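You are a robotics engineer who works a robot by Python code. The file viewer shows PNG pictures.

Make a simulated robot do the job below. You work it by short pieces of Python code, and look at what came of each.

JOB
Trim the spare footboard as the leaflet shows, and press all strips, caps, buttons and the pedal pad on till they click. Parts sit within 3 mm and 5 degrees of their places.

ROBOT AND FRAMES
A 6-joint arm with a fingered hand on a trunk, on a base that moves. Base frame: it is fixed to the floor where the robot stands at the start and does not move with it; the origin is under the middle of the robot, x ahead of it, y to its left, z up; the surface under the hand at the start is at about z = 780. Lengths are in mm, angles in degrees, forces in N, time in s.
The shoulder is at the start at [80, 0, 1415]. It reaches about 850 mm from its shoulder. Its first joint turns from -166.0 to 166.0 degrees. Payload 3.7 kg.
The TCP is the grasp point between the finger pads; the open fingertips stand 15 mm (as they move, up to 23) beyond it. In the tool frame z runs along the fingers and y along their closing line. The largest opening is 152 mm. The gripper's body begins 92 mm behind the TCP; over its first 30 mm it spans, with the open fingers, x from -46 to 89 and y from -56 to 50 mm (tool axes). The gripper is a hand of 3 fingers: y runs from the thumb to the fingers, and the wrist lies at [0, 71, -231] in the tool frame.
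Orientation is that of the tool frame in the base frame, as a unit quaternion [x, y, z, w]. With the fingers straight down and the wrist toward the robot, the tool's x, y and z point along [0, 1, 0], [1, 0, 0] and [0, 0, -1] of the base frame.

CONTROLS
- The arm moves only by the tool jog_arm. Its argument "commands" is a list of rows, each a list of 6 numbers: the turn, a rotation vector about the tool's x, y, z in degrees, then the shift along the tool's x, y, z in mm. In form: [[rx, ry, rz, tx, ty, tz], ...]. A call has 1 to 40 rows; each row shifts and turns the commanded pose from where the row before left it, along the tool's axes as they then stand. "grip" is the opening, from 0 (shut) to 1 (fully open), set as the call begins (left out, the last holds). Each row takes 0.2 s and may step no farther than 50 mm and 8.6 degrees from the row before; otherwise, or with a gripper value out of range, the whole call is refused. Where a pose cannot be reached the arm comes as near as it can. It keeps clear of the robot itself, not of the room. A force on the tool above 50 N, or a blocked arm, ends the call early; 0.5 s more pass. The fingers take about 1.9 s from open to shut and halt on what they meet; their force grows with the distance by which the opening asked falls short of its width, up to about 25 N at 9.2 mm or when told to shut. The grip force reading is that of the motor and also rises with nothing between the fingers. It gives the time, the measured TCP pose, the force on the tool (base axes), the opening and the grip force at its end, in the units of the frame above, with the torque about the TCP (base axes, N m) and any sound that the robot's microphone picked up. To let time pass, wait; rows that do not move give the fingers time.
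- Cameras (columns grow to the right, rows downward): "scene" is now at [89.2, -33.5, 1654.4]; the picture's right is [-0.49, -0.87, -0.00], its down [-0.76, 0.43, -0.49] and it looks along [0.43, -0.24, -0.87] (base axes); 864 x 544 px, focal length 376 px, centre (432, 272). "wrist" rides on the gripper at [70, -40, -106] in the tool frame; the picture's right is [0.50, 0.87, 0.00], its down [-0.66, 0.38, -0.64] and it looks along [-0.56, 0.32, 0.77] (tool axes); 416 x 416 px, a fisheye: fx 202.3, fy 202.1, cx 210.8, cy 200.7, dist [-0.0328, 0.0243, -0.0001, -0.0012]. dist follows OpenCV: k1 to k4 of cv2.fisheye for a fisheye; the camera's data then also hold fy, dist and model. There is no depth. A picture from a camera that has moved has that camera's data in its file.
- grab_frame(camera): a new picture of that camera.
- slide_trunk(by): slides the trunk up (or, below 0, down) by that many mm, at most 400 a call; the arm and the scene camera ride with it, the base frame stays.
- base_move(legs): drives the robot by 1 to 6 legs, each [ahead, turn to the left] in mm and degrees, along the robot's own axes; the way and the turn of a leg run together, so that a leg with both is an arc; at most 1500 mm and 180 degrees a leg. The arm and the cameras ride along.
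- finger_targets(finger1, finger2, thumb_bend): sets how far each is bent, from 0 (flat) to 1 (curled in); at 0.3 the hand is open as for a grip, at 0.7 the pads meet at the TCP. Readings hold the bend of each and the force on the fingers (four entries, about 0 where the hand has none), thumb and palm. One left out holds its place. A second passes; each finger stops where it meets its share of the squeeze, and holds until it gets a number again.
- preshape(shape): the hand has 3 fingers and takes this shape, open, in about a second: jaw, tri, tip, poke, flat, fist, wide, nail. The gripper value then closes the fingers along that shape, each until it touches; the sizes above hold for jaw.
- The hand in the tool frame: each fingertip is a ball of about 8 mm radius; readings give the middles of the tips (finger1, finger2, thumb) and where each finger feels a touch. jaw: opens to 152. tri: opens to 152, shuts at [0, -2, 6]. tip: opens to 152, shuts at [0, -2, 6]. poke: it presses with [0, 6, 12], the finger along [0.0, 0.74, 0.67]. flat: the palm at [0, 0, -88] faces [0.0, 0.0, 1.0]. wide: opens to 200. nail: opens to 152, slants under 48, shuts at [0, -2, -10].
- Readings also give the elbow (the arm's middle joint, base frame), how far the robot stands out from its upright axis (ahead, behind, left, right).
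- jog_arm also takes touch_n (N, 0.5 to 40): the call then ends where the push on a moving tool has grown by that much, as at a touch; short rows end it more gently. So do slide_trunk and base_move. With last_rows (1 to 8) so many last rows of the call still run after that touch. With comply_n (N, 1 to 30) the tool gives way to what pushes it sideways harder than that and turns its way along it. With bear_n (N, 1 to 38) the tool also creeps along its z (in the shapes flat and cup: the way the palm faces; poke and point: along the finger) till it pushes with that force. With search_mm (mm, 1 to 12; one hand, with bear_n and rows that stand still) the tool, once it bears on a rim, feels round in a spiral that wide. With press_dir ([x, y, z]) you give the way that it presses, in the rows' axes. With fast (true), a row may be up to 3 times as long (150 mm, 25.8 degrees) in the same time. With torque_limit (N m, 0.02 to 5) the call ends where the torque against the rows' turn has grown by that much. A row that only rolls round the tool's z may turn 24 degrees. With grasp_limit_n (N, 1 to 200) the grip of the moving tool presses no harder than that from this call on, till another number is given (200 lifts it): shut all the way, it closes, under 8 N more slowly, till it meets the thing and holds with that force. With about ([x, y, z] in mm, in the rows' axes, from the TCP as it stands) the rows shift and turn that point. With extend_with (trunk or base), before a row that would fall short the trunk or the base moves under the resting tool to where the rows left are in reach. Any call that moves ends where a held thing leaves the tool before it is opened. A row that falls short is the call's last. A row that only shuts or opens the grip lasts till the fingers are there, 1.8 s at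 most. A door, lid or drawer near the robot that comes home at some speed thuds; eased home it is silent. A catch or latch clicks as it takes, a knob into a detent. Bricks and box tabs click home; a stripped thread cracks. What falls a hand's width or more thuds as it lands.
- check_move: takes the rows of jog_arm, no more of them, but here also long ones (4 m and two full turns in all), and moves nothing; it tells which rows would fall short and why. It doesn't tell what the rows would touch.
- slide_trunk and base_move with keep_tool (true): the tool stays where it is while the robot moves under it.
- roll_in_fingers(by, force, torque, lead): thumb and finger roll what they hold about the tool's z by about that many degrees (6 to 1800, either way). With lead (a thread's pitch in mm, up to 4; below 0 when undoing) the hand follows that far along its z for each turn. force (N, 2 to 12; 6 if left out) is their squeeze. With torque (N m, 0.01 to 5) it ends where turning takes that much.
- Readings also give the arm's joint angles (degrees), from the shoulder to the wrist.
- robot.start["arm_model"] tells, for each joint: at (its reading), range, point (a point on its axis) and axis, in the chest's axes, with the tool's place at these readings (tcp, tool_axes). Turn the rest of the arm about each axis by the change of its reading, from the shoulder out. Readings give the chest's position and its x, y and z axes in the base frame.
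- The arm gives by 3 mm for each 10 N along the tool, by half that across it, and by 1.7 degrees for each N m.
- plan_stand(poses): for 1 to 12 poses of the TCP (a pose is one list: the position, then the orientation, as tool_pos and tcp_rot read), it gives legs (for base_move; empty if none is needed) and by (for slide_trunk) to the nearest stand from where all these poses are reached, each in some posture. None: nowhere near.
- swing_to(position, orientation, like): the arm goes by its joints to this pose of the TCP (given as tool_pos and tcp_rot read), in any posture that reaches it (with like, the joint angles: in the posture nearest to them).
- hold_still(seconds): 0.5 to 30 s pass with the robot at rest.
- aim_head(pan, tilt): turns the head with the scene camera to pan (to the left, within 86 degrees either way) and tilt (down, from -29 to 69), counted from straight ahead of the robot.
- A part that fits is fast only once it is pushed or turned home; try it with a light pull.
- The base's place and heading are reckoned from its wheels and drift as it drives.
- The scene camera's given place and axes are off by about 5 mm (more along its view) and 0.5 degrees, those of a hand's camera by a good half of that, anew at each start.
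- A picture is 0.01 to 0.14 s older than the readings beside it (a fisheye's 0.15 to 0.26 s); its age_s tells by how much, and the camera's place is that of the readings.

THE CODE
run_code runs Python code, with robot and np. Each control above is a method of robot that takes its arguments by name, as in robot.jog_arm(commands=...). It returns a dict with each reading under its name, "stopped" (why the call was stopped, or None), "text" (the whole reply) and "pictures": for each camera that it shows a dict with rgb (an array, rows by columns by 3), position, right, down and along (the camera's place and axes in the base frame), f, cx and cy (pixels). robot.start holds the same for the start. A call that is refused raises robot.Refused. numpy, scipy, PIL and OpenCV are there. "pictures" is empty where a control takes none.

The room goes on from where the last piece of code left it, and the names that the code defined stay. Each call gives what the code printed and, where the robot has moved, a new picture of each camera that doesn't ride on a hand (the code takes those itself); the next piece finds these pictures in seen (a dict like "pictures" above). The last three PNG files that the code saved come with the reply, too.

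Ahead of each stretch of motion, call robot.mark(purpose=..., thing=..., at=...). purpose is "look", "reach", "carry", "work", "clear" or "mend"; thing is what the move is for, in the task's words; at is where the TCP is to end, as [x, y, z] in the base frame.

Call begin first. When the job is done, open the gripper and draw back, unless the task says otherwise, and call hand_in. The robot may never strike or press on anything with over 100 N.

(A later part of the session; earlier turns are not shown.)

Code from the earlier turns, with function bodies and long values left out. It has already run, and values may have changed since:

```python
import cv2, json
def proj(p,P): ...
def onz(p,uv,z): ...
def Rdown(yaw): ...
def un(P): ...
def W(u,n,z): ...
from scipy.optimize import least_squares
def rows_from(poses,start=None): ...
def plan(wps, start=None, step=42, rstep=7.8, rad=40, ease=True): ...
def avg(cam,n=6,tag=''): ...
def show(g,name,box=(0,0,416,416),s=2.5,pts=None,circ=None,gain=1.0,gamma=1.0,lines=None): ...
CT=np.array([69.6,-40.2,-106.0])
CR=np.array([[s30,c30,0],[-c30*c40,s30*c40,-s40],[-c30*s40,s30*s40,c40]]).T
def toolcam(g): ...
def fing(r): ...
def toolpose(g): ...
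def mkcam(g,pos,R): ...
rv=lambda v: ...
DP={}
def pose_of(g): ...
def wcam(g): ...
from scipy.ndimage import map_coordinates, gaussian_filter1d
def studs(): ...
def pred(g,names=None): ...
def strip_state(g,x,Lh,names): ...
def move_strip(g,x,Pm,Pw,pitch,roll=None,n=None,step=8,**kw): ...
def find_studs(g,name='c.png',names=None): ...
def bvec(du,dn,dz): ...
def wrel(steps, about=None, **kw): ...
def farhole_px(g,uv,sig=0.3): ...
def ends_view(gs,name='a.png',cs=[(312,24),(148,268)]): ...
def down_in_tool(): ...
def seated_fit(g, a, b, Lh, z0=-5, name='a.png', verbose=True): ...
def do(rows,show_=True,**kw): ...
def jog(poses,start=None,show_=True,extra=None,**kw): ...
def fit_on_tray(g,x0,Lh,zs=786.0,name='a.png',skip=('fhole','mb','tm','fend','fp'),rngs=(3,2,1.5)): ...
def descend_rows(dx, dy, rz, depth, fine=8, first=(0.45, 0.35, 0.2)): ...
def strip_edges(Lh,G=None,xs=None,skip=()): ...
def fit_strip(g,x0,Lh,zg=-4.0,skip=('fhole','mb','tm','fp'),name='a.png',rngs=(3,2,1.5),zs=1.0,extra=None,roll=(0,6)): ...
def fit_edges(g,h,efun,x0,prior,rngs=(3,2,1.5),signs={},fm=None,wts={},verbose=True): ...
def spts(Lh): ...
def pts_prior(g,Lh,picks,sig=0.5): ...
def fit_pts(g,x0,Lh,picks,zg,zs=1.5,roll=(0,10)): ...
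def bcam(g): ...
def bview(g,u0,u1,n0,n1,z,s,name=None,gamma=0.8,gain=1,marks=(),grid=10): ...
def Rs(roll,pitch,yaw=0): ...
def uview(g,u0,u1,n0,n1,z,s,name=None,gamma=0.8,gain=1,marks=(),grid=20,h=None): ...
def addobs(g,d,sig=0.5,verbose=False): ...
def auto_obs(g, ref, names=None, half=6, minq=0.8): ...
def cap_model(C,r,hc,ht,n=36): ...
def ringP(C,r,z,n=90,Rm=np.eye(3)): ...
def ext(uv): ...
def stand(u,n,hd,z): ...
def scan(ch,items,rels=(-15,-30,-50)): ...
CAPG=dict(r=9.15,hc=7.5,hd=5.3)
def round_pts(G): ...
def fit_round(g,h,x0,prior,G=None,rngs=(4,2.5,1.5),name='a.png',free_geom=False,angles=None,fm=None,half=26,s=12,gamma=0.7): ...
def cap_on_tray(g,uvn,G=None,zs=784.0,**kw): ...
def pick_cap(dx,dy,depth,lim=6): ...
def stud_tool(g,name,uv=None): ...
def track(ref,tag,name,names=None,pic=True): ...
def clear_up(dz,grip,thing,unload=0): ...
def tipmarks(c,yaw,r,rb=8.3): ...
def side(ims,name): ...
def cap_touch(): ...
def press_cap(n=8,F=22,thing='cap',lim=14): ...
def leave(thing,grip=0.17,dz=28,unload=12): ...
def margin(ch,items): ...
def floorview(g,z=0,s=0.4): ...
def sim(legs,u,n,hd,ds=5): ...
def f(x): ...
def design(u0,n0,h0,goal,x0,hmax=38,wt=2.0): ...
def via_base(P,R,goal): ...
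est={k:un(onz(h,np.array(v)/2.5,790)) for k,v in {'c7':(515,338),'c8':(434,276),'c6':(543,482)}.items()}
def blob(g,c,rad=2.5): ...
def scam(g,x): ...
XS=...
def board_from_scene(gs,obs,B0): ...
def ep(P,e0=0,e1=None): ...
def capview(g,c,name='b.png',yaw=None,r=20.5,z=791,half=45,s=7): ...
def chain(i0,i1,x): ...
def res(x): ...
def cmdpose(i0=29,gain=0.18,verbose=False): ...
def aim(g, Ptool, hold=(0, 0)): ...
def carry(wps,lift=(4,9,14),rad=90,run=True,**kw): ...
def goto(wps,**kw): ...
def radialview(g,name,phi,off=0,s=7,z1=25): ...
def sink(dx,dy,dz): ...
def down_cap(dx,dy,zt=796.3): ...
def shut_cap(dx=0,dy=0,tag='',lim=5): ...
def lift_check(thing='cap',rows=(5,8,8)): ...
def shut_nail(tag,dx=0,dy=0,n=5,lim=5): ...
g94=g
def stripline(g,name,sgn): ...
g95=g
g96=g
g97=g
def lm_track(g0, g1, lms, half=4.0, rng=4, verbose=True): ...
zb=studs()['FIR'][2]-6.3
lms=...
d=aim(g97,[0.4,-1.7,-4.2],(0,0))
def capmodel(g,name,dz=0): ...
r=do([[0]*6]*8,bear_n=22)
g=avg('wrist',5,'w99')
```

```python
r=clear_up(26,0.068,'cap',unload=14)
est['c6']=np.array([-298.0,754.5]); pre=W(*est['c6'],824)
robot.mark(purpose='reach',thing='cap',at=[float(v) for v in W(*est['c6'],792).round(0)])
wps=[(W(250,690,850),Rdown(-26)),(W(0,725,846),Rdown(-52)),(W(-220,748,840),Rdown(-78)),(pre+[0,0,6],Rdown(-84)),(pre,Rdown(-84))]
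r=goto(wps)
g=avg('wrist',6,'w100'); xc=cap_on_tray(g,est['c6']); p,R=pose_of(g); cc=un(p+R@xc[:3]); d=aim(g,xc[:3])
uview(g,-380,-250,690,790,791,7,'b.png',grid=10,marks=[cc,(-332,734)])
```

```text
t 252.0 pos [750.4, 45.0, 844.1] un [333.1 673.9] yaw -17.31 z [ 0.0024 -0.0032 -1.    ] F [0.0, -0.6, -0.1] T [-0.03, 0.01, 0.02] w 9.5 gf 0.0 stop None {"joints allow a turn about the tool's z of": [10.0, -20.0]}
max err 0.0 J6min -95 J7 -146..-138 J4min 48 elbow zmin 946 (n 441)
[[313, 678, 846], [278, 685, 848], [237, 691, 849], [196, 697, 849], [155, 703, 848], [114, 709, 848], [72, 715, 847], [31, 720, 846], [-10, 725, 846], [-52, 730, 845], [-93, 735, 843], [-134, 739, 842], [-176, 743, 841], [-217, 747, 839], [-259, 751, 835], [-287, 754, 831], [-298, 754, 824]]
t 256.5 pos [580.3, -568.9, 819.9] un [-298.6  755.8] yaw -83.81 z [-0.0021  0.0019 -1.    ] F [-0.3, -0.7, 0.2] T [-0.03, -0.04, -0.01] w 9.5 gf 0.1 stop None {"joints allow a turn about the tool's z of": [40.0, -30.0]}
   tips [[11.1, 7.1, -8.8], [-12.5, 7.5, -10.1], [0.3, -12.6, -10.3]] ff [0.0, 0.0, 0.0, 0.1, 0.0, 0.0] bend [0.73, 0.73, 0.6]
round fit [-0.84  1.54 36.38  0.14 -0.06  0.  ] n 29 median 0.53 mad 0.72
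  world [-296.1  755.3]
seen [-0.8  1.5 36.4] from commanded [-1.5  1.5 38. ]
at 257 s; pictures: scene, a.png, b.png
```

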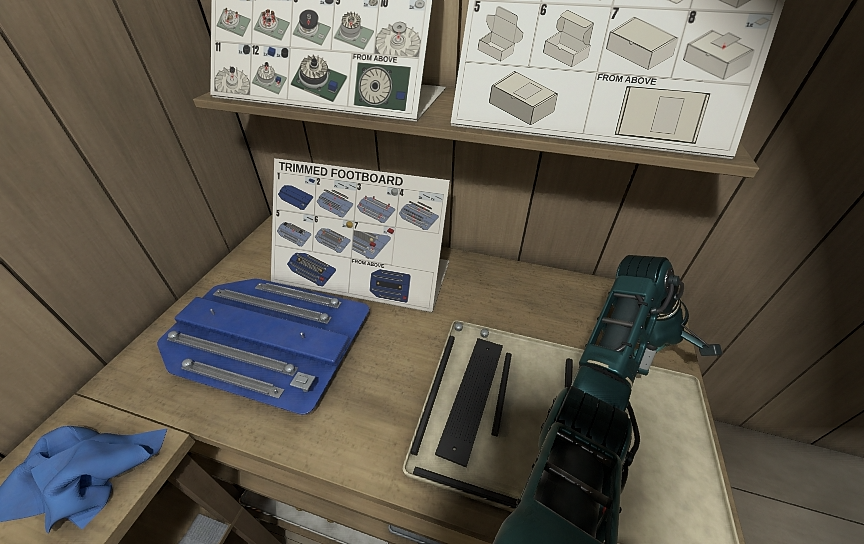

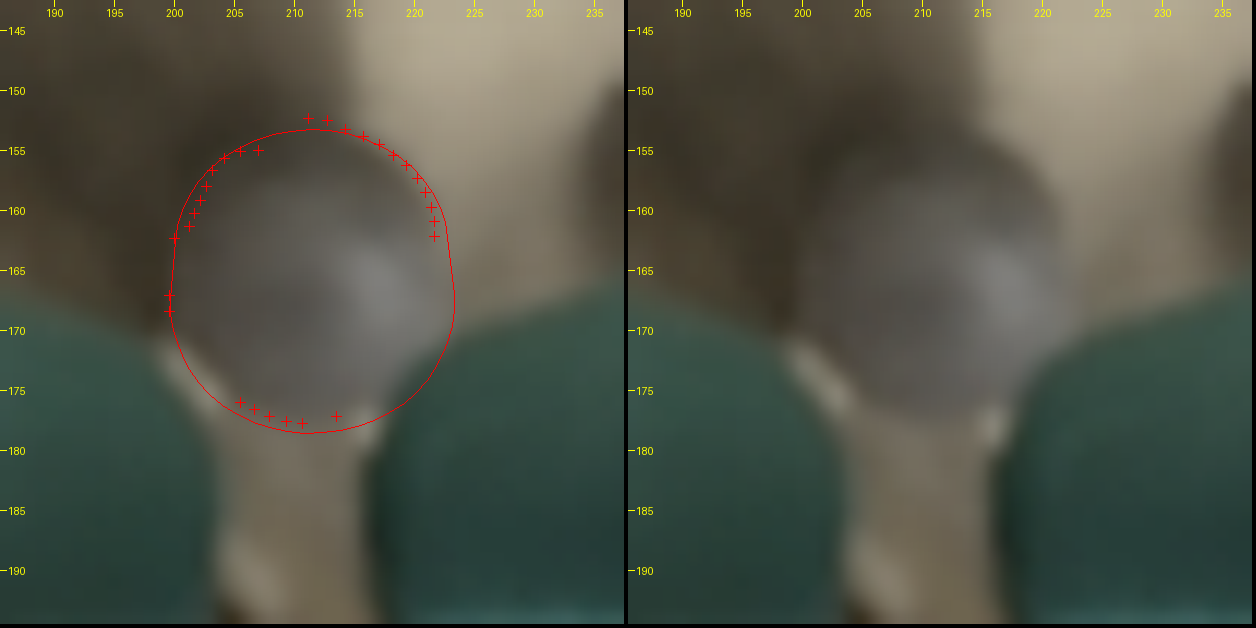

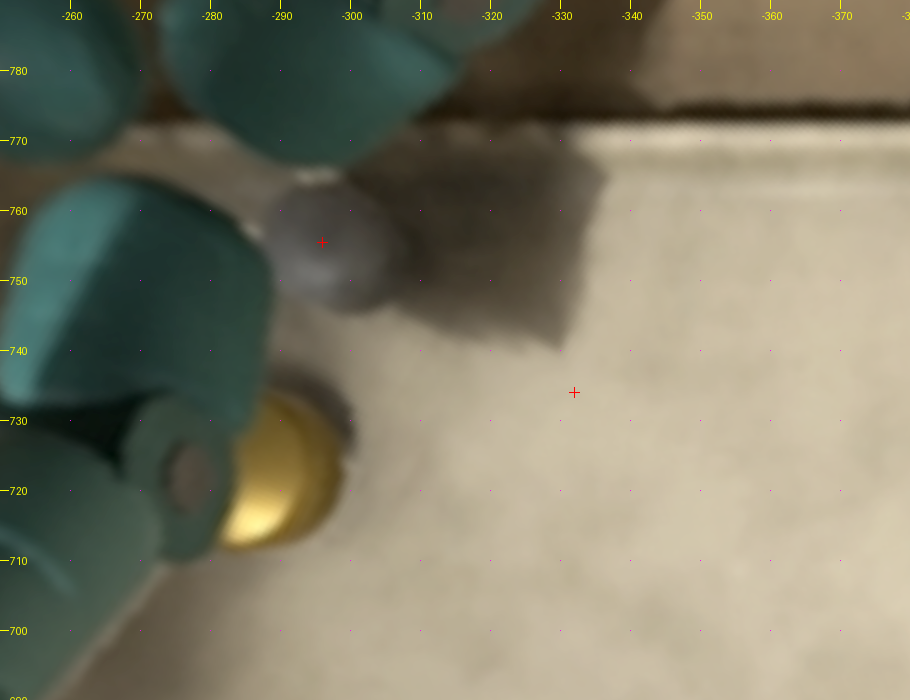

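```python
g100=g
pc,Rc=cmdpose(); D=pc[2]-795.5; print(D)
rows=[[0,0,0,-1.6*f,1.6*f,D/5] for f in (0.45,0.35,0.2,0,0)]+[[0,0,0,0,0,2]]*5
r=do(rows,touch_n=2); fing(r)
g=avg('wrist',5,'w101'); show(g,'b.png',box=(150,130,300,280),s=6,gamma=0.6)
```

```text
26.450000000000045
t 258.8 pos [581.1, -566.0, 792.5] un [-295.7  755.4] yaw -83.81 z [-0.0021  0.0019 -1.    ] F [-0.4, 0.0, 0.8] T [0.02, 0.01, -0.02] w 10.0 gf 0.1 stop stopped in row 9: the force on the tool changed by as much as was asked; the commanded pose now lies on the row's line, as far along as the tool got {'touch': [None, None, [-1.0, -8.6, -2.5]], "joints allow a turn about the tool's z of": [30.0, -30.0], 'stopped in row 9': "the force on the tool changed by as much as was asked; the commanded pose now lies on the row's line, as far along as the tool got"}
   tips [[11.2, 7.2, -10.0], [-12.5, 7.5, -10.1], [0.3, -12.6, -10.3]] ff [0.1, 0.1, 0.0, 0.1, 0.5, 0.0] bend [0.73, 0.73, 0.59]
at 259 s; pictures: scene, b.png
```

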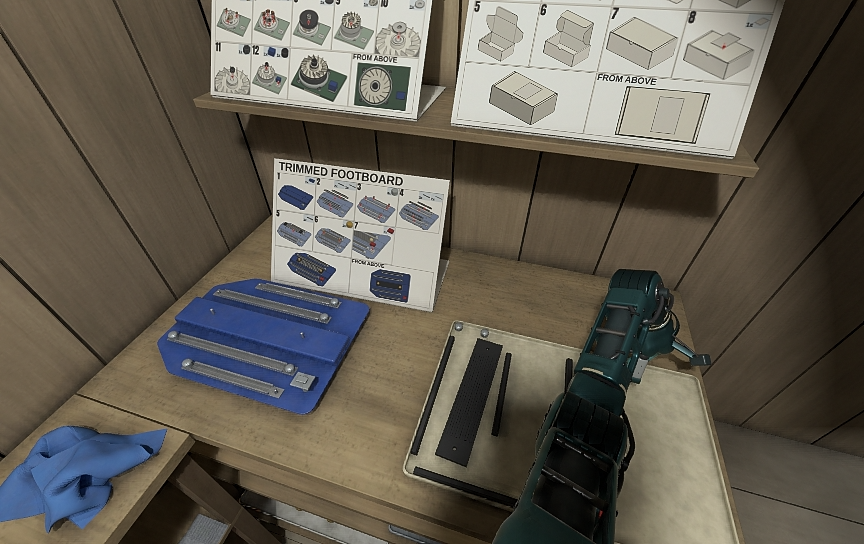

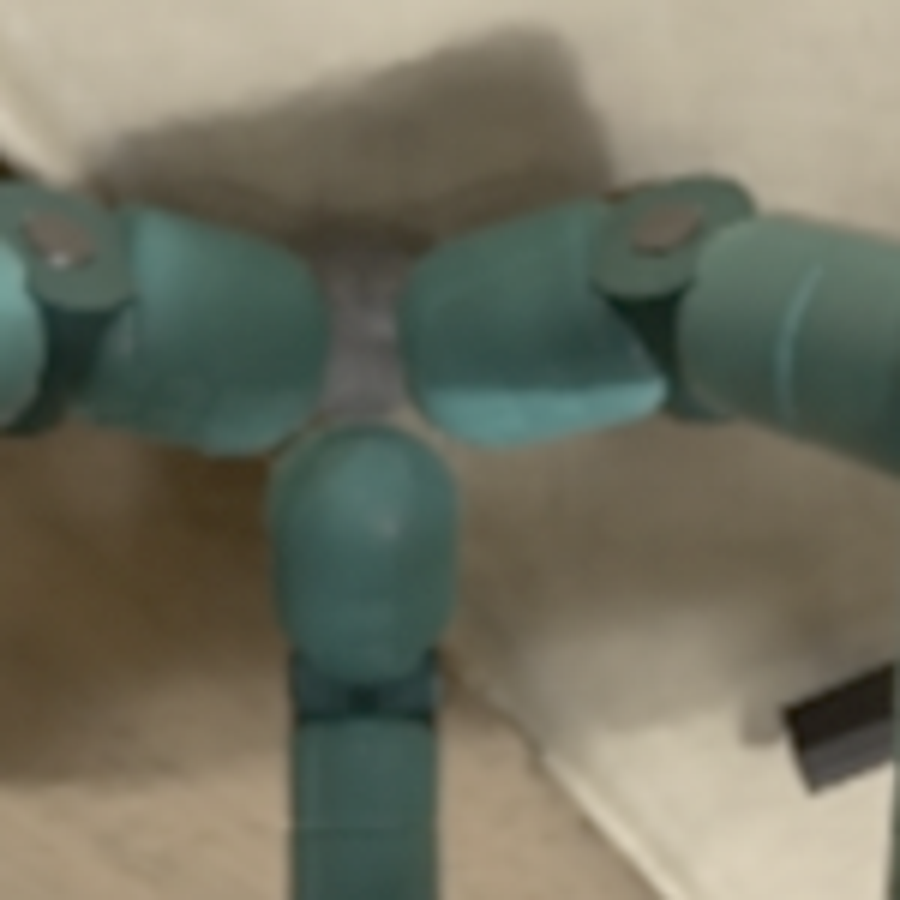

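```python
def drag(path,step=7,F=2.5):
    p0,R0=cmdpose(); ps=plan([(W(u,n,p0[2]),R0) for u,n in path],start=(p0,R0),step=step,rad=10)
    rows=rows_from(ps,(p0,R0)); rows=[[0]*6]+[[0,0,0,a[3],a[4],0] for a in rows]; print(len(rows))
    r=do(rows,bear_n=F); fing(r); return r
robot.mark(purpose='work',thing='cap',at=[float(v) for v in W(-332,734,792).round(0)])
r=drag([(-312,749),(-332,734)])
g=avg('wrist',5,'w102'); show(g,'b.png',box=(130,110,320,300),s=5,gamma=0.6)
```

```text
9
t 261.1 pos [547.0, -591.9, 792.0] un [-332.8  734. ] yaw -83.81 z [-1.e-04  2.e-03 -1.e+00] F [1.0, -0.2, 2.2] T [0.01, -0.01, 0.01] w 11.5 gf 0.1 stop None {'touch': [None, [-7.6, 3.6, -3.4], [-0.4, -8.2, -1.8]], "joints allow a turn about the tool's z of": [40.0, -30.0]}
   tips [[12.2, 7.0, -10.2], [-11.0, 7.2, -9.6], [0.0, -14.2, -9.4]] ff [0.1, 1.7, 0.1, 0.0, 0.4, 0.0] bend [0.73, 0.73, 0.59]
at 261 s; pictures: scene, b.png
```

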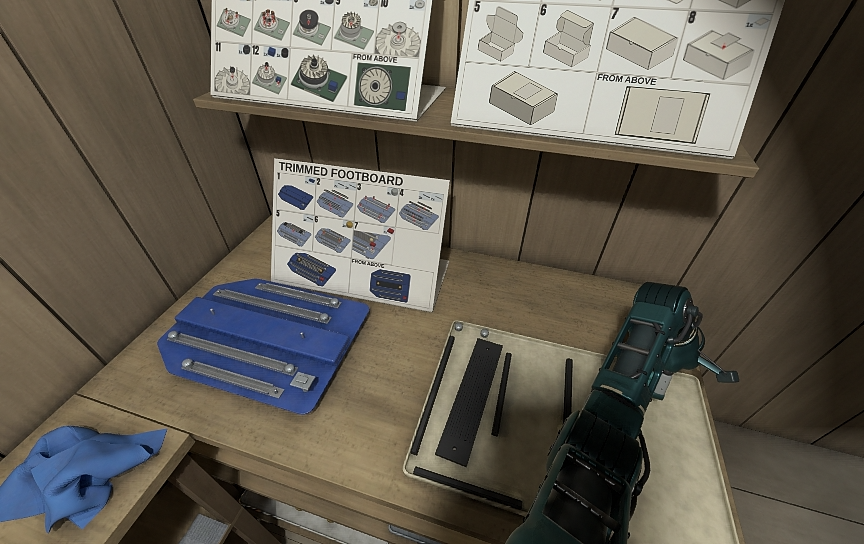

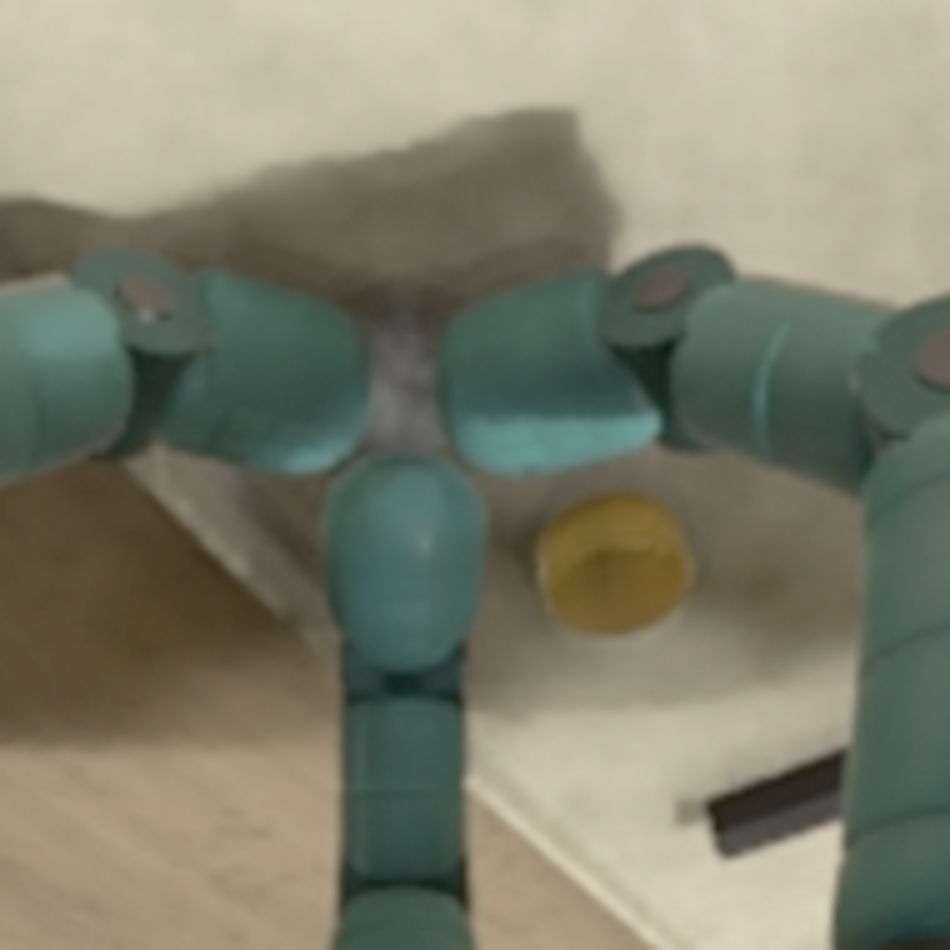

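```python
def around(dx=0,dy=0,zt=779.0,grip=0.18):
    pc,Rc=cmdpose(); D=pc[2]+3-zt
    rows=[[0,0,0,0,0,-3],[0,0,0,dx*.6,dy*.6,0.5],[0,0,0,dx*.4,dy*.4,(D-6.5)/2],[0,0,0,0,0,(D-6.5)/2],[0,0,0,0,0,3.5],[0,0,0,0,0,2.5]]
    r=do(rows,grip=grip,touch_n=9); fing(r); return r
robot.mark(purpose='reach',thing='cap',at=[float(v) for v in W(-332,734,782).round(0)])
r=around(-0.6,-0.4)
g=avg('wrist',5,'w103'); p,R=pose_of(g); xc=cap_on_tray(g,un(p),zs=p[2]+2.3)
```

```text
t 262.6 pos [548.6, -593.1, 781.7] un [-333.3  736. ] yaw -83.81 z [-1.e-04  2.e-03 -1.e+00] F [0.1, 1.4, 3.3] T [0.03, -0.04, -0.03] w 27.4 gf 0.0 stop None {'touch': [[20.0, 10.6, -1.9], [-18.8, 11.6, -2.3], [-0.1, -21.7, -1.7]], "joints allow a turn about the tool's z of": [40.0, -30.0]}
   tips [[19.2, 10.4, -9.8], [-17.8, 11.4, -10.1], [0.3, -22.1, -10.3]] ff [0.6, 1.9, 0.1, 0.0, 0.7, 0.0] bend [0.69, 0.69, 0.55]
round fit [ 0.73  1.21 -2.21  0.18  0.02  0.  ] n 34 median 0.11 mad 0.21
  world [-332.   734.3]
at 263 s; pictures: scene, a.png
```

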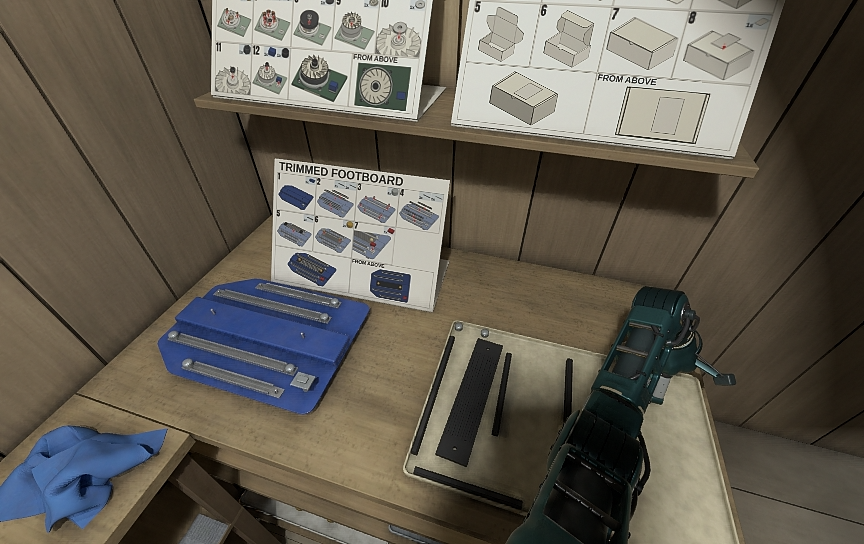

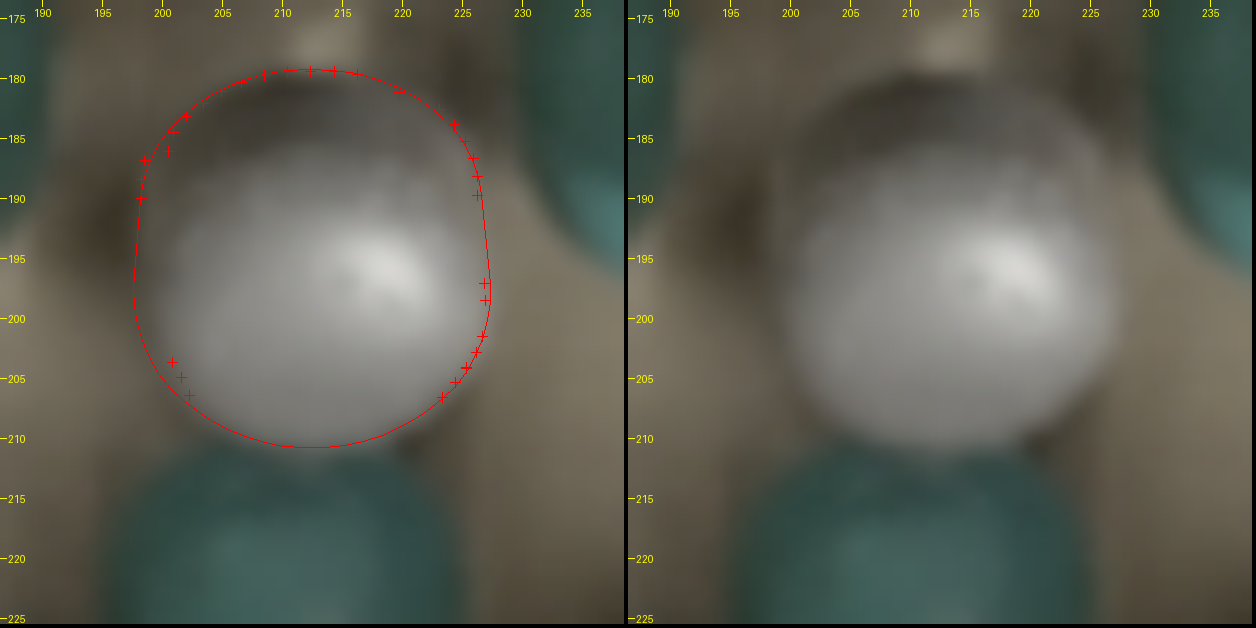

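```python
r=shut_nail('w104',0.3,0.5); print(cap_touch())
gs=avg('scene',8,'s8'); hs=scam(gs,XS); ST=studs(); cN=un(ST['NOR']); cI=un(ST['NIR']); print(cN,cI)
def fingers_plan(c,yaw,r0=7,r1=68,w=9):
    out=[]
    for a in (0,117,-117.6):
        t=np.radians(yaw+22.87+a); e=np.array([np.sin(t),np.cos(t)]); n_=np.array([e[1],-e[0]]); out.append(np.array([c+r0*e+w*n_,c+r1*e+w*n_,c+r1*e-w*n_,c+r0*e-w*n_,c+r0*e+w*n_]))
    return out
side([uview(gs,240,400,440,580,z,5,h=hs,grid=10,marks=fingers_plan(cN,-47)+[cN,cI]) for z in (837,812)],'a.png')
```

```text
t 263.9 pos [547.4, -592.7, 781.7] un [-333.4  734.7] yaw -83.81 z [-0.0021  0.0019 -1.    ] F [-0.3, -0.2, 1.6] T [-0.02, 0.02, 0.0] w 16.7 gf 4.4 stop None {'mean force': [-0.04, -0.05, 2.79], 'touch': [[8.2, 4.5, -9.5], [-8.5, 4.6, -11.5], [0.5, -10.5, -8.8]], "joints allow a turn about the tool's z of": [40.0, -30.0]}
   tips [[14.4, 8.0, -10.9], [-12.5, 6.5, -11.4], [-0.3, -15.7, -11.4]] ff [4.0, 3.7, 0.1, 0.0, 3.6, 0.1] bend [0.72, 0.73, 0.58]
[-0.18128109 -0.67394237]
[331.78433097 489.59967732] [332.29780101 537.69468893]
at 264 s; pictures: scene, a.png
```

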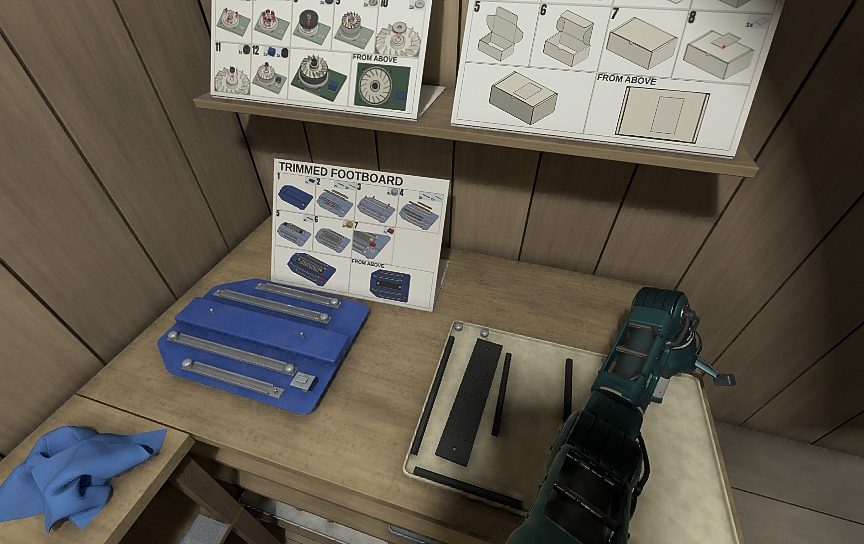

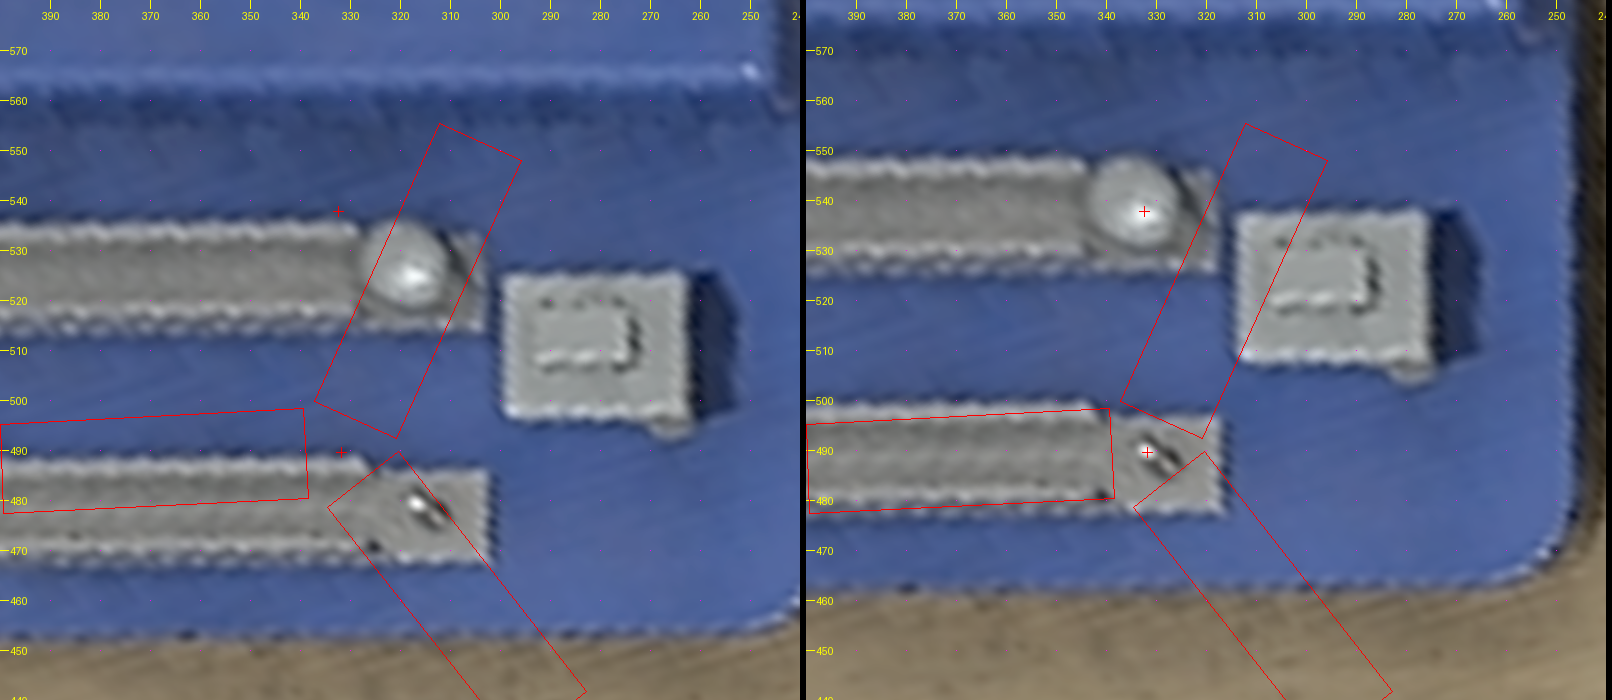

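```python
hold=np.array([-0.1,-0.6]); tgt=ST['NOR']-Rdown(-47.5)@np.r_[hold,0]; tgt[2]=816-3+17.5
robot.mark(purpose='carry',thing='cap',at=[float(v) for v in (tgt-[0,0,22]).round(0)])
wps=[(W(-200,715,830),Rdown(-76)),(W(60,640,846),Rdown(-56)),(W(270,530,852),Rdown(-44)),(tgt+[0,0,19],Rdown(-47)),(tgt,Rdown(-47.5))]
carry(wps,lift=(6,8,10),rad=70,run=False)
```

```text
max err 0.0 J6min -113 J7 -144..-113 J4min 58 elbow zmin 913 (n 400)
[[-312, 731, 809], [-277, 726, 816], [-236, 720, 823], [-195, 712, 829], [-155, 702, 833], [-114, 690, 835], [-74, 679, 838], [-34, 667, 840], [6, 655, 843], [46, 642, 845], [85, 626, 847], [122, 607, 848], [160, 588, 849], [197, 568, 850], [234, 549, 851], [271, 528, 851], [306, 506, 850], [330, 490, 844], [332, 489, 830]]
at 264 s; pictures: none, as the robot has not moved
```

```python
r=carry(wps,lift=(6,8,10),rad=70); print(cap_touch())
g=avg('wrist',6,'w105'); show(g,'b.png',gamma=0.7,pts=list(pred(g).values())); find_studs(g)
```

```text
max err 0.0 J6min -113 J7 -144..-113 J4min 58 elbow zmin 913 (n 400)
[[-312, 731, 809], [-277, 726, 816], [-236, 720, 823], [-195, 712, 829], [-155, 702, 833], [-114, 690, 835], [-74, 679, 838], [-34, 667, 840], [6, 655, 843], [46, 642, 845], [85, 626, 847], [122, 607, 848], [160, 588, 849], [197, 568, 850], [234, 549, 851], [271, 528, 851], [306, 506, 850], [330, 490, 844], [332, 489, 830]]
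t 268.7 pos [582.8, 115.4, 829.8] un [332.8 492.1] yaw -47.44 z [-4.5e-03  4.0e-04 -1.0e+00] F [-0.5, -0.6, 0.4] T [-0.04, 0.0, 0.0] w 16.1 gf 4.8 stop None {'touch': [[8.5, 4.8, -11.2], [-8.3, 4.1, -11.9], [-0.9, -9.3, -12.0]], "joints allow a turn about the tool's z of": [0.0, -70.0]}
   tips [[12.7, 7.7, -10.9], [-12.5, 6.5, -11.4], [0.5, -14.8, -11.0]] ff [2.8, 3.3, 0.1, 0.1, 2.8, 0.0] bend [0.72, 0.72, 0.58]
[0.28142857 0.09571429]
{'FOL': [63.3, 270.9], 'FIR': [23.7, 169.6], 'CL': [125.6, 305.0], 'CR': [61.5, 195.4], 'NIL': [171.5, 307.3], 'NOR': [213.1, 174.4]}
at 269 s; pictures: scene, b.png, c.png
```

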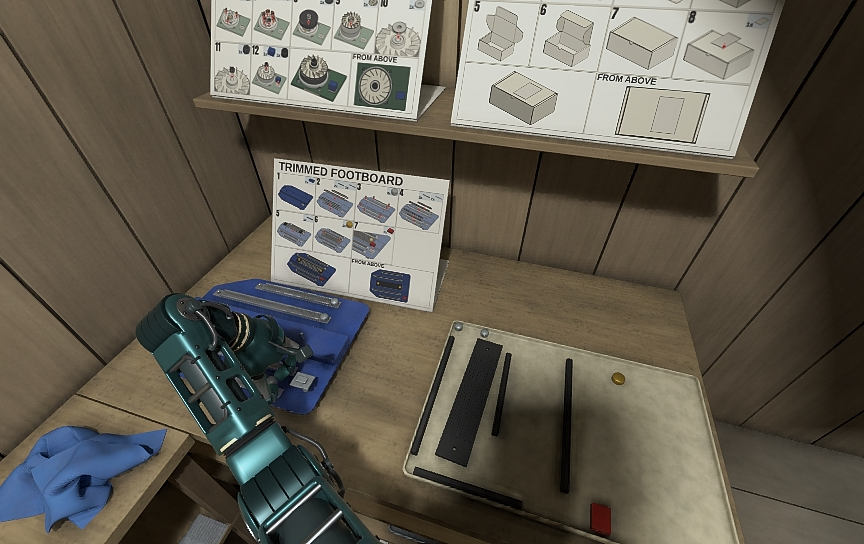

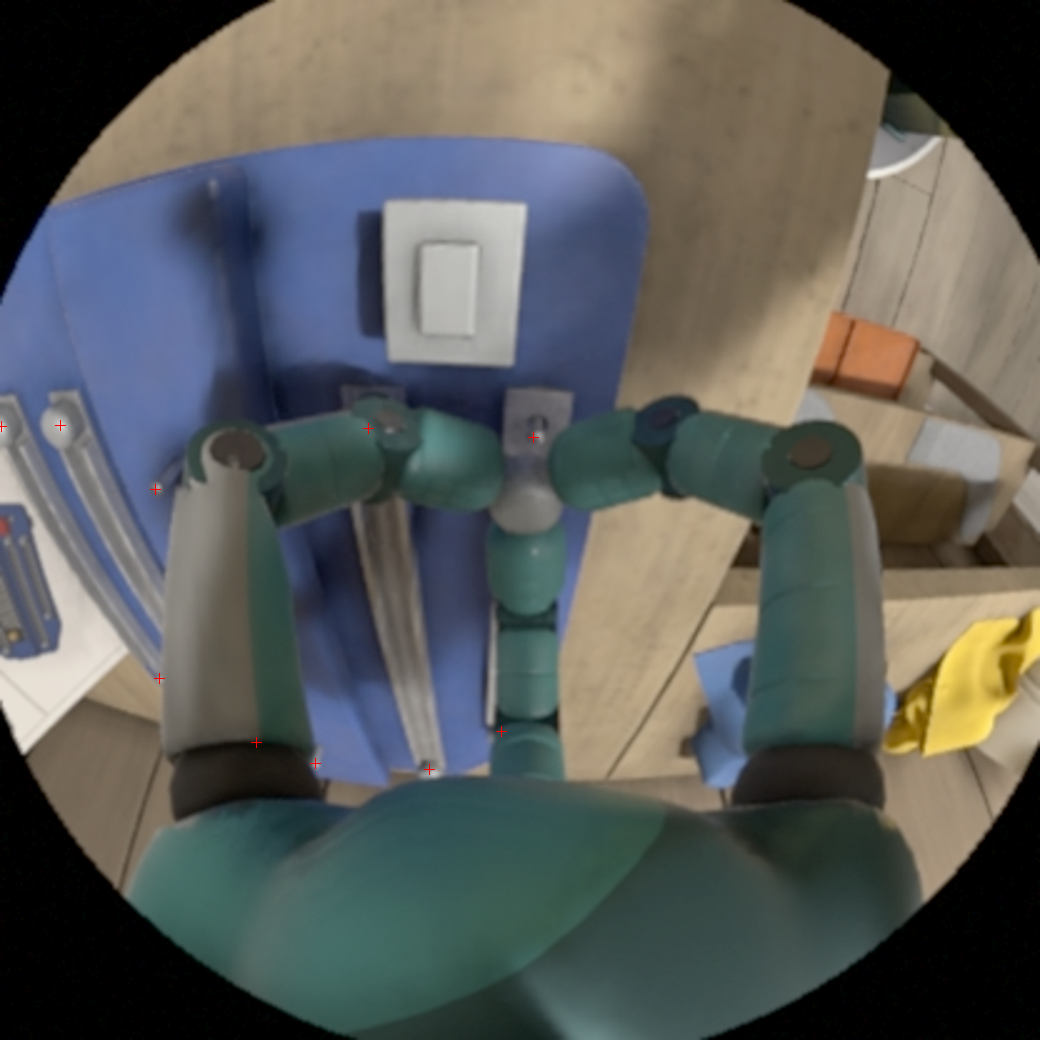

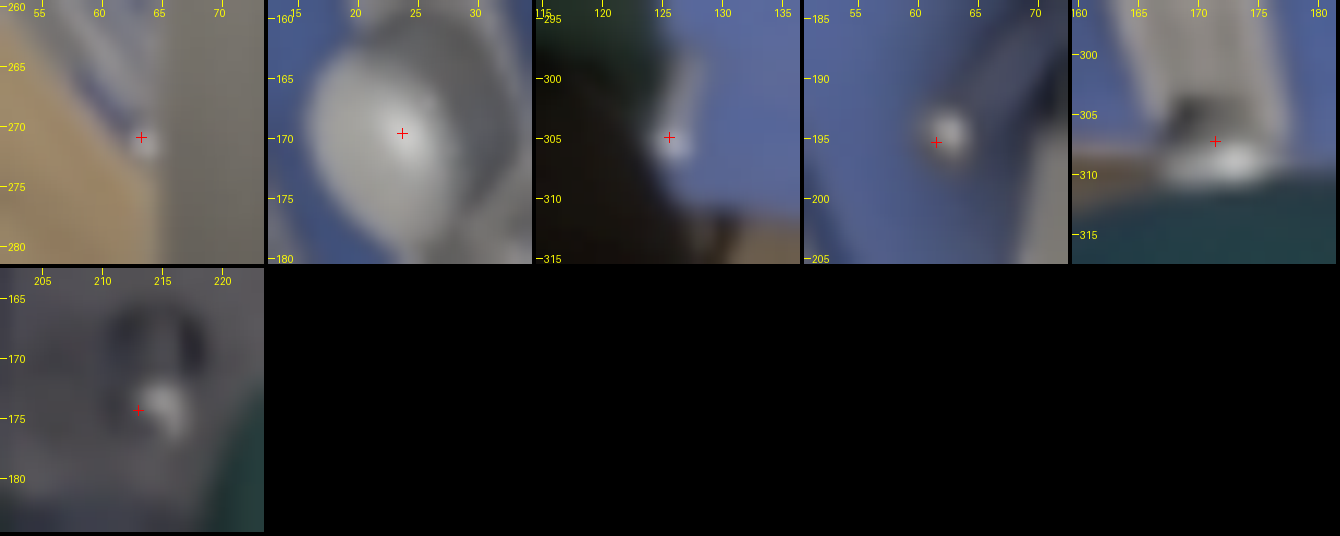

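```python
addobs(g,{'NOR':(213.8,174.4,0.4),'CR':(62.2,195.0),'CL':(125.7,305.3),'FOL':(63.5,271.3)})
s=stud_tool(g,'NOR',(213.8,174.4)); g105=g
xh=fit_round(g,toolcam(g),[0,-0.3,-3,0,0,0],lambda x:np.r_[(x[2]+3)/0.4,x[3:6]/2],name='a.png',rngs=(2.5,1.5))
hold=(cap_touch()+2*xh[:2])/3; print(hold); d=aim(g,s,hold); print(d)
dd=0.7*d[:2]+0.3*(s[:2]-hold)
r=sink(dd[0],dd[1],d[2]-2.1+3-4.5)
g=avg('wrist',5,'w106')
zb=studs()['NOR'][2]-6.3
lms={'b1':((153.6,80.2),836.),'b2':((210.3,81),836.),'b3':((205.5,146),836.),'b4':((155,144.3),836.),'s1':((202,155.3),zb),'s2':((228.8,156.5),zb),'CR':((62.2,195.0),studs()['CR'][2]),'FIs':((31,156),zb)}
lm_track(g105,g,lms); s=stud_tool(g,'NOR'); d=aim(g,s,hold); print(d)
show(g,'b.png',box=(150,130,300,280),s=6,gamma=0.7,lines=stripline(g,'NOR',1))
```

```text
res {'NOR': [-0.0, -0.1], 'CR': [-0.2, 0.3], 'CL': [0.2, -0.2], 'FOL': [-0.1, -0.3]} DP [ 0.28 -0.09  0.07 -0.06  0.02  0.01]
stud in tool [ 1.92  1.7  16.18] direct [ 1.88  1.73 16.18]
round fit [-0.95  0.39 -3.    0.01 -0.   -0.02] n 6 median 0.02 mad 0.05
[-0.5396408   0.29419588]
seen [ 1.9  1.7 16.2] from commanded [ 0.2  0.  16.5]
[ 0.73943854 -0.2468501  16.50874124]
t 269.8 pos [582.9, 115.0, 818.1] un [332.5 492.4] yaw -47.44 z [-0.0026  0.0011 -1.    ] F [0.4, 0.0, -0.6] T [0.01, -0.01, 0.0] w 16.1 gf 4.8 stop None {'touch': [[6.7, 5.0, -10.8], [-8.1, 4.1, -12.1], [-1.2, -8.6, -12.2]], "joints allow a turn about the tool's z of": [10.0, -70.0]}
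b1 q 0.99 [-1.    1.75]
b2 q 1.00 [-1.25  2.5 ]
b3 q 0.99 [-1.    2.25]
b4 q 0.87 [-0.5   2.25]
s1 q 0.90 [-1.25  0.5 ]
s2 q 0.60 [4. 4.]
CR q 0.95 [-0.5   1.75]
FIs q 0.95 [-0.75  1.  ]
DP [-0.82 -0.69 -0.43  0.08  0.11  0.08] res [-0.1  0.5  0.2 -0.3  0.  -0.1 -0.4 -0.2  0.4  1.   0.  -0.4  0.2  0.2]
stud in tool [0.26 1.52 3.63] 
seen [0.3 1.5 3.6] from commanded [-0.6  0.3  4. ]
[-0.0121328  -0.02148112  4.02969484]
at 270 s; pictures: scene, a.png, b.png
```

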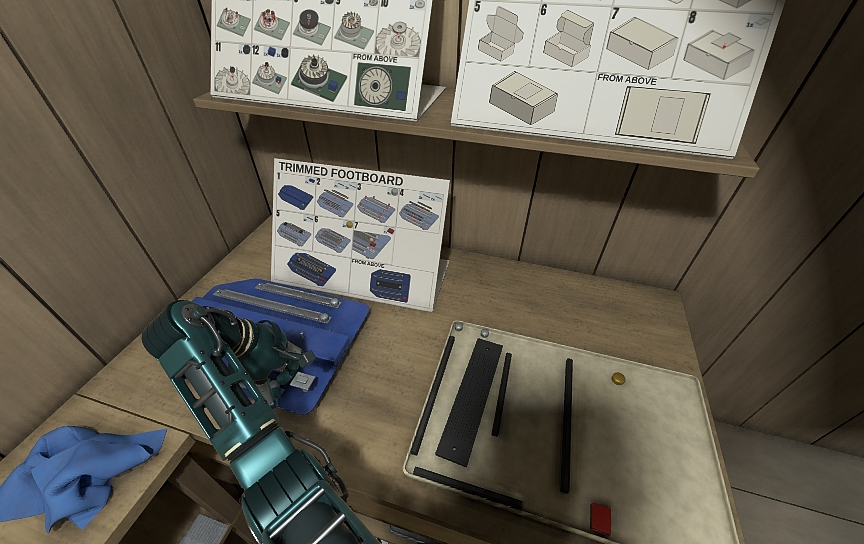

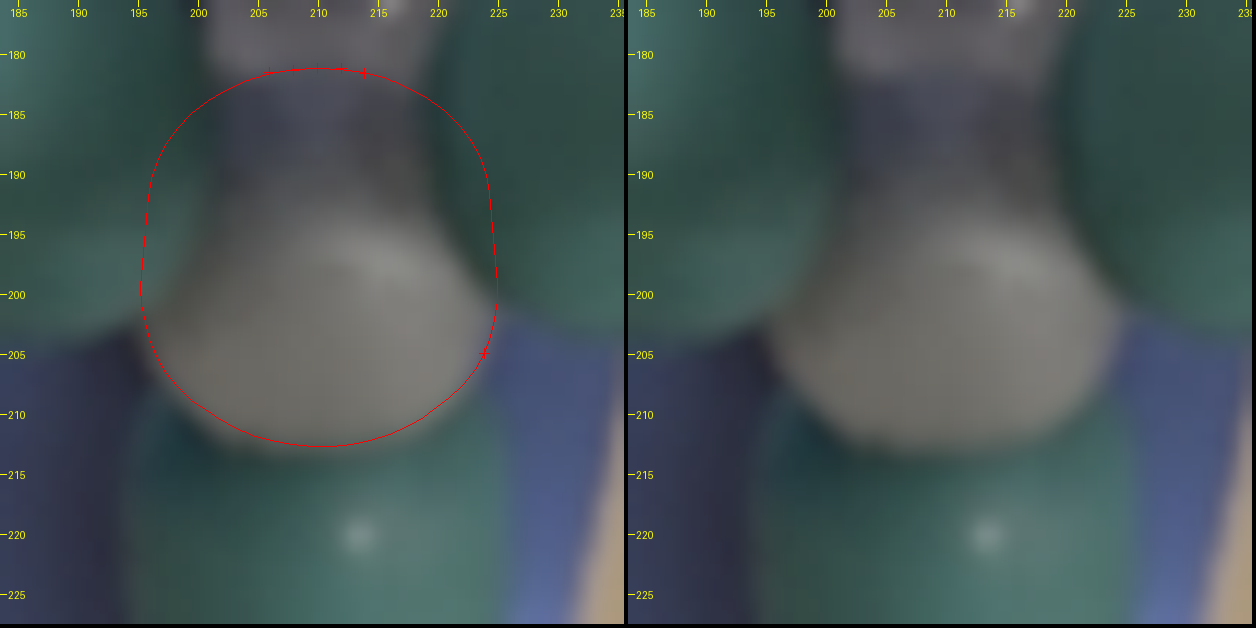

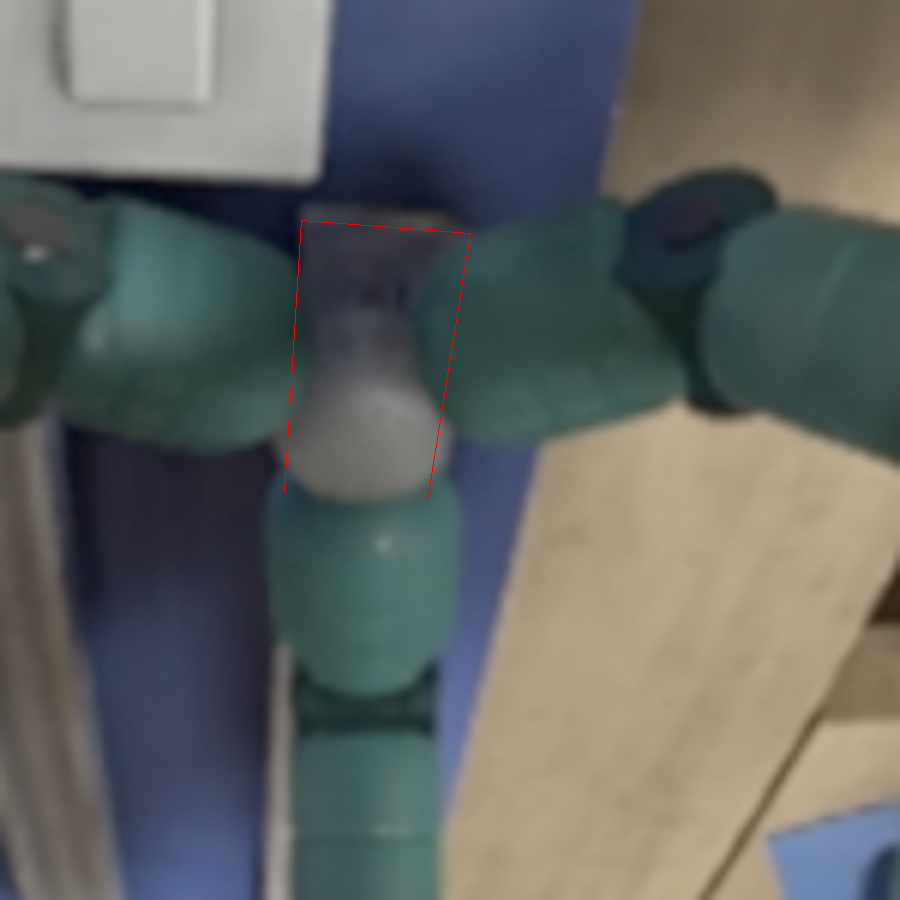

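```python
r=do([[0,0,0,0.6,0.7,0]]+[[0]*6]*6,bear_n=4); fing(r)
g=avg('wrist',5,'w107'); lm_track(g105,g,lms,verbose=False); s=stud_tool(g,'NOR'); print(cap_touch())
show(g,'b.png',box=(150,130,300,280),s=6,gamma=0.7,lines=stripline(g,'NOR',1))
```

```text
t 271.7 pos [580.8, 114.0, 807.5] un [330.8 490.8] yaw -47.44 z [-0.0026  0.0011 -1.    ] F [0.5, 0.7, 0.7] T [0.03, 0.02, -0.01] w 15.8 gf 4.6 stop None {'mean force': [-0.15, 0.16, 0.71], 'touch': [[6.5, 5.4, -11.9], [-7.9, 6.1, -10.1], [-1.2, -9.6, -11.8]], "joints allow a turn about the tool's z of": [10.0, -70.0]}
   tips [[12.7, 7.7, -10.9], [-12.5, 6.5, -11.4], [0.5, -14.8, -11.0]] ff [3.3, 4.7, 0.0, 0.1, 2.7, 0.0] bend [0.72, 0.72, 0.58]
DP [ 0.08 -0.09 -0.19 -0.03  0.09  0.06] res [-0.6  0.5  0.1 -0.1  0.4 -0.  -0.  -0.1  0.1 -0.3]
stud in tool [ 0.1   0.69 -6.46] 
[-0.9907471  -0.23108316]
at 272 s; pictures: scene, b.png
```

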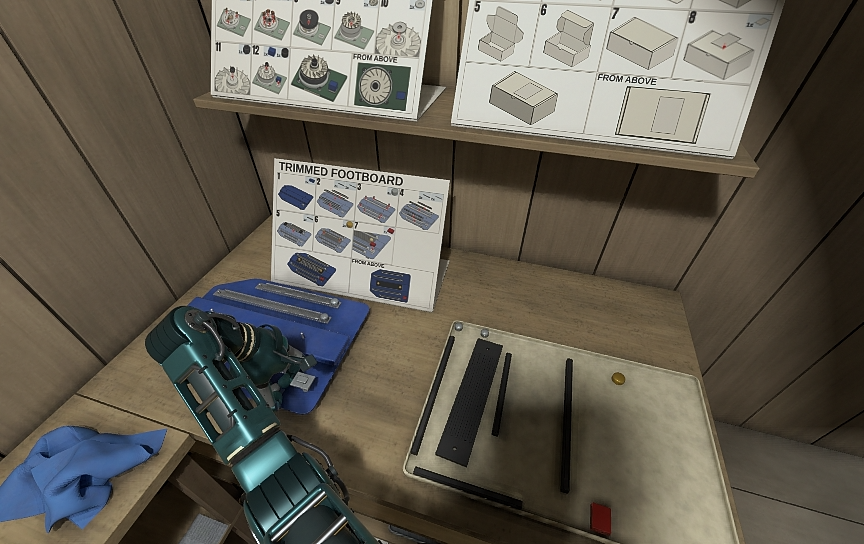

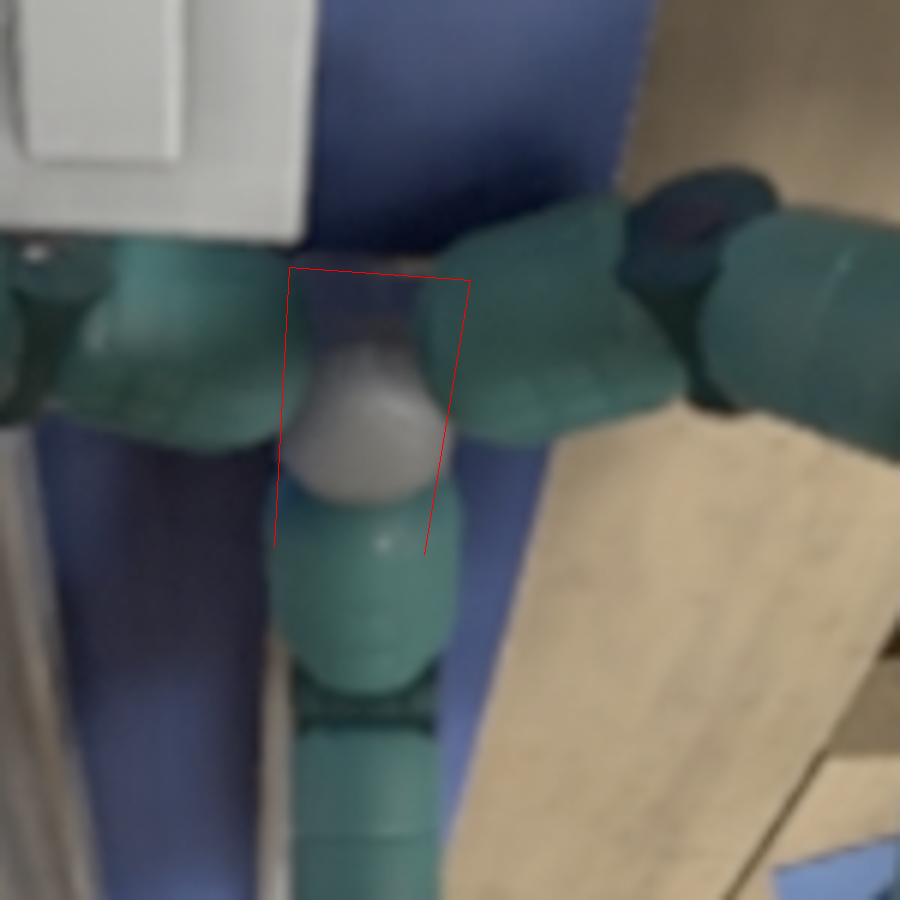

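```python
def let_rise(dz=14.5,grip=0.14):
    r=do([[0]*6,[0,0,0,0,0,-dz*0.45],[0,0,0,0,0,-dz*0.55]],grip=grip); fing(r); return r
robot.mark(purpose='work',thing='cap',at=[581,114,817])
r=let_rise()
g=avg('wrist',5,'w108'); lm_track(g105,g,lms,verbose=False); s=stud_tool(g,'NOR'); d=aim(g,s)
show(g,'b.png',box=(165,145,255,235),s=8,gamma=0.6,lines=[capmodel(g,'NOR',0),capmodel(g,'NOR',6)])
```

```text
t 273.2 pos [579.7, 114.4, 821.6] un [330.7 489.7] yaw -47.44 z [-0.0026  0.0011 -1.    ] F [0.4, -0.1, -0.1] T [0.03, -0.03, 0.01] w 20.9 gf 0.1 stop None {"joints allow a turn about the tool's z of": [10.0, -70.0]}
   tips [[16.4, 8.8, -9.8], [-15.3, 8.7, -10.1], [-0.5, -18.3, -11.6]] ff [0.0, 0.0, 0.0, 0.0, 0.0, 0.1] bend [0.71, 0.71, 0.56]
DP [ 0.16 -0.49 -1.43  0.08  0.05  0.03] res [-0.2  0.3  0.2 -0.1  0.1 -0.4 -0.3 -0.2  0.8  0.6 -0.5  0.3  0.2 -0.5
 -0.   0.2]
stud in tool [-1.09  0.38  6.79] 
seen [-1.1  0.4  6.8] from commanded [-1.   0.1  8. ]
at 273 s; pictures: scene, b.png
```

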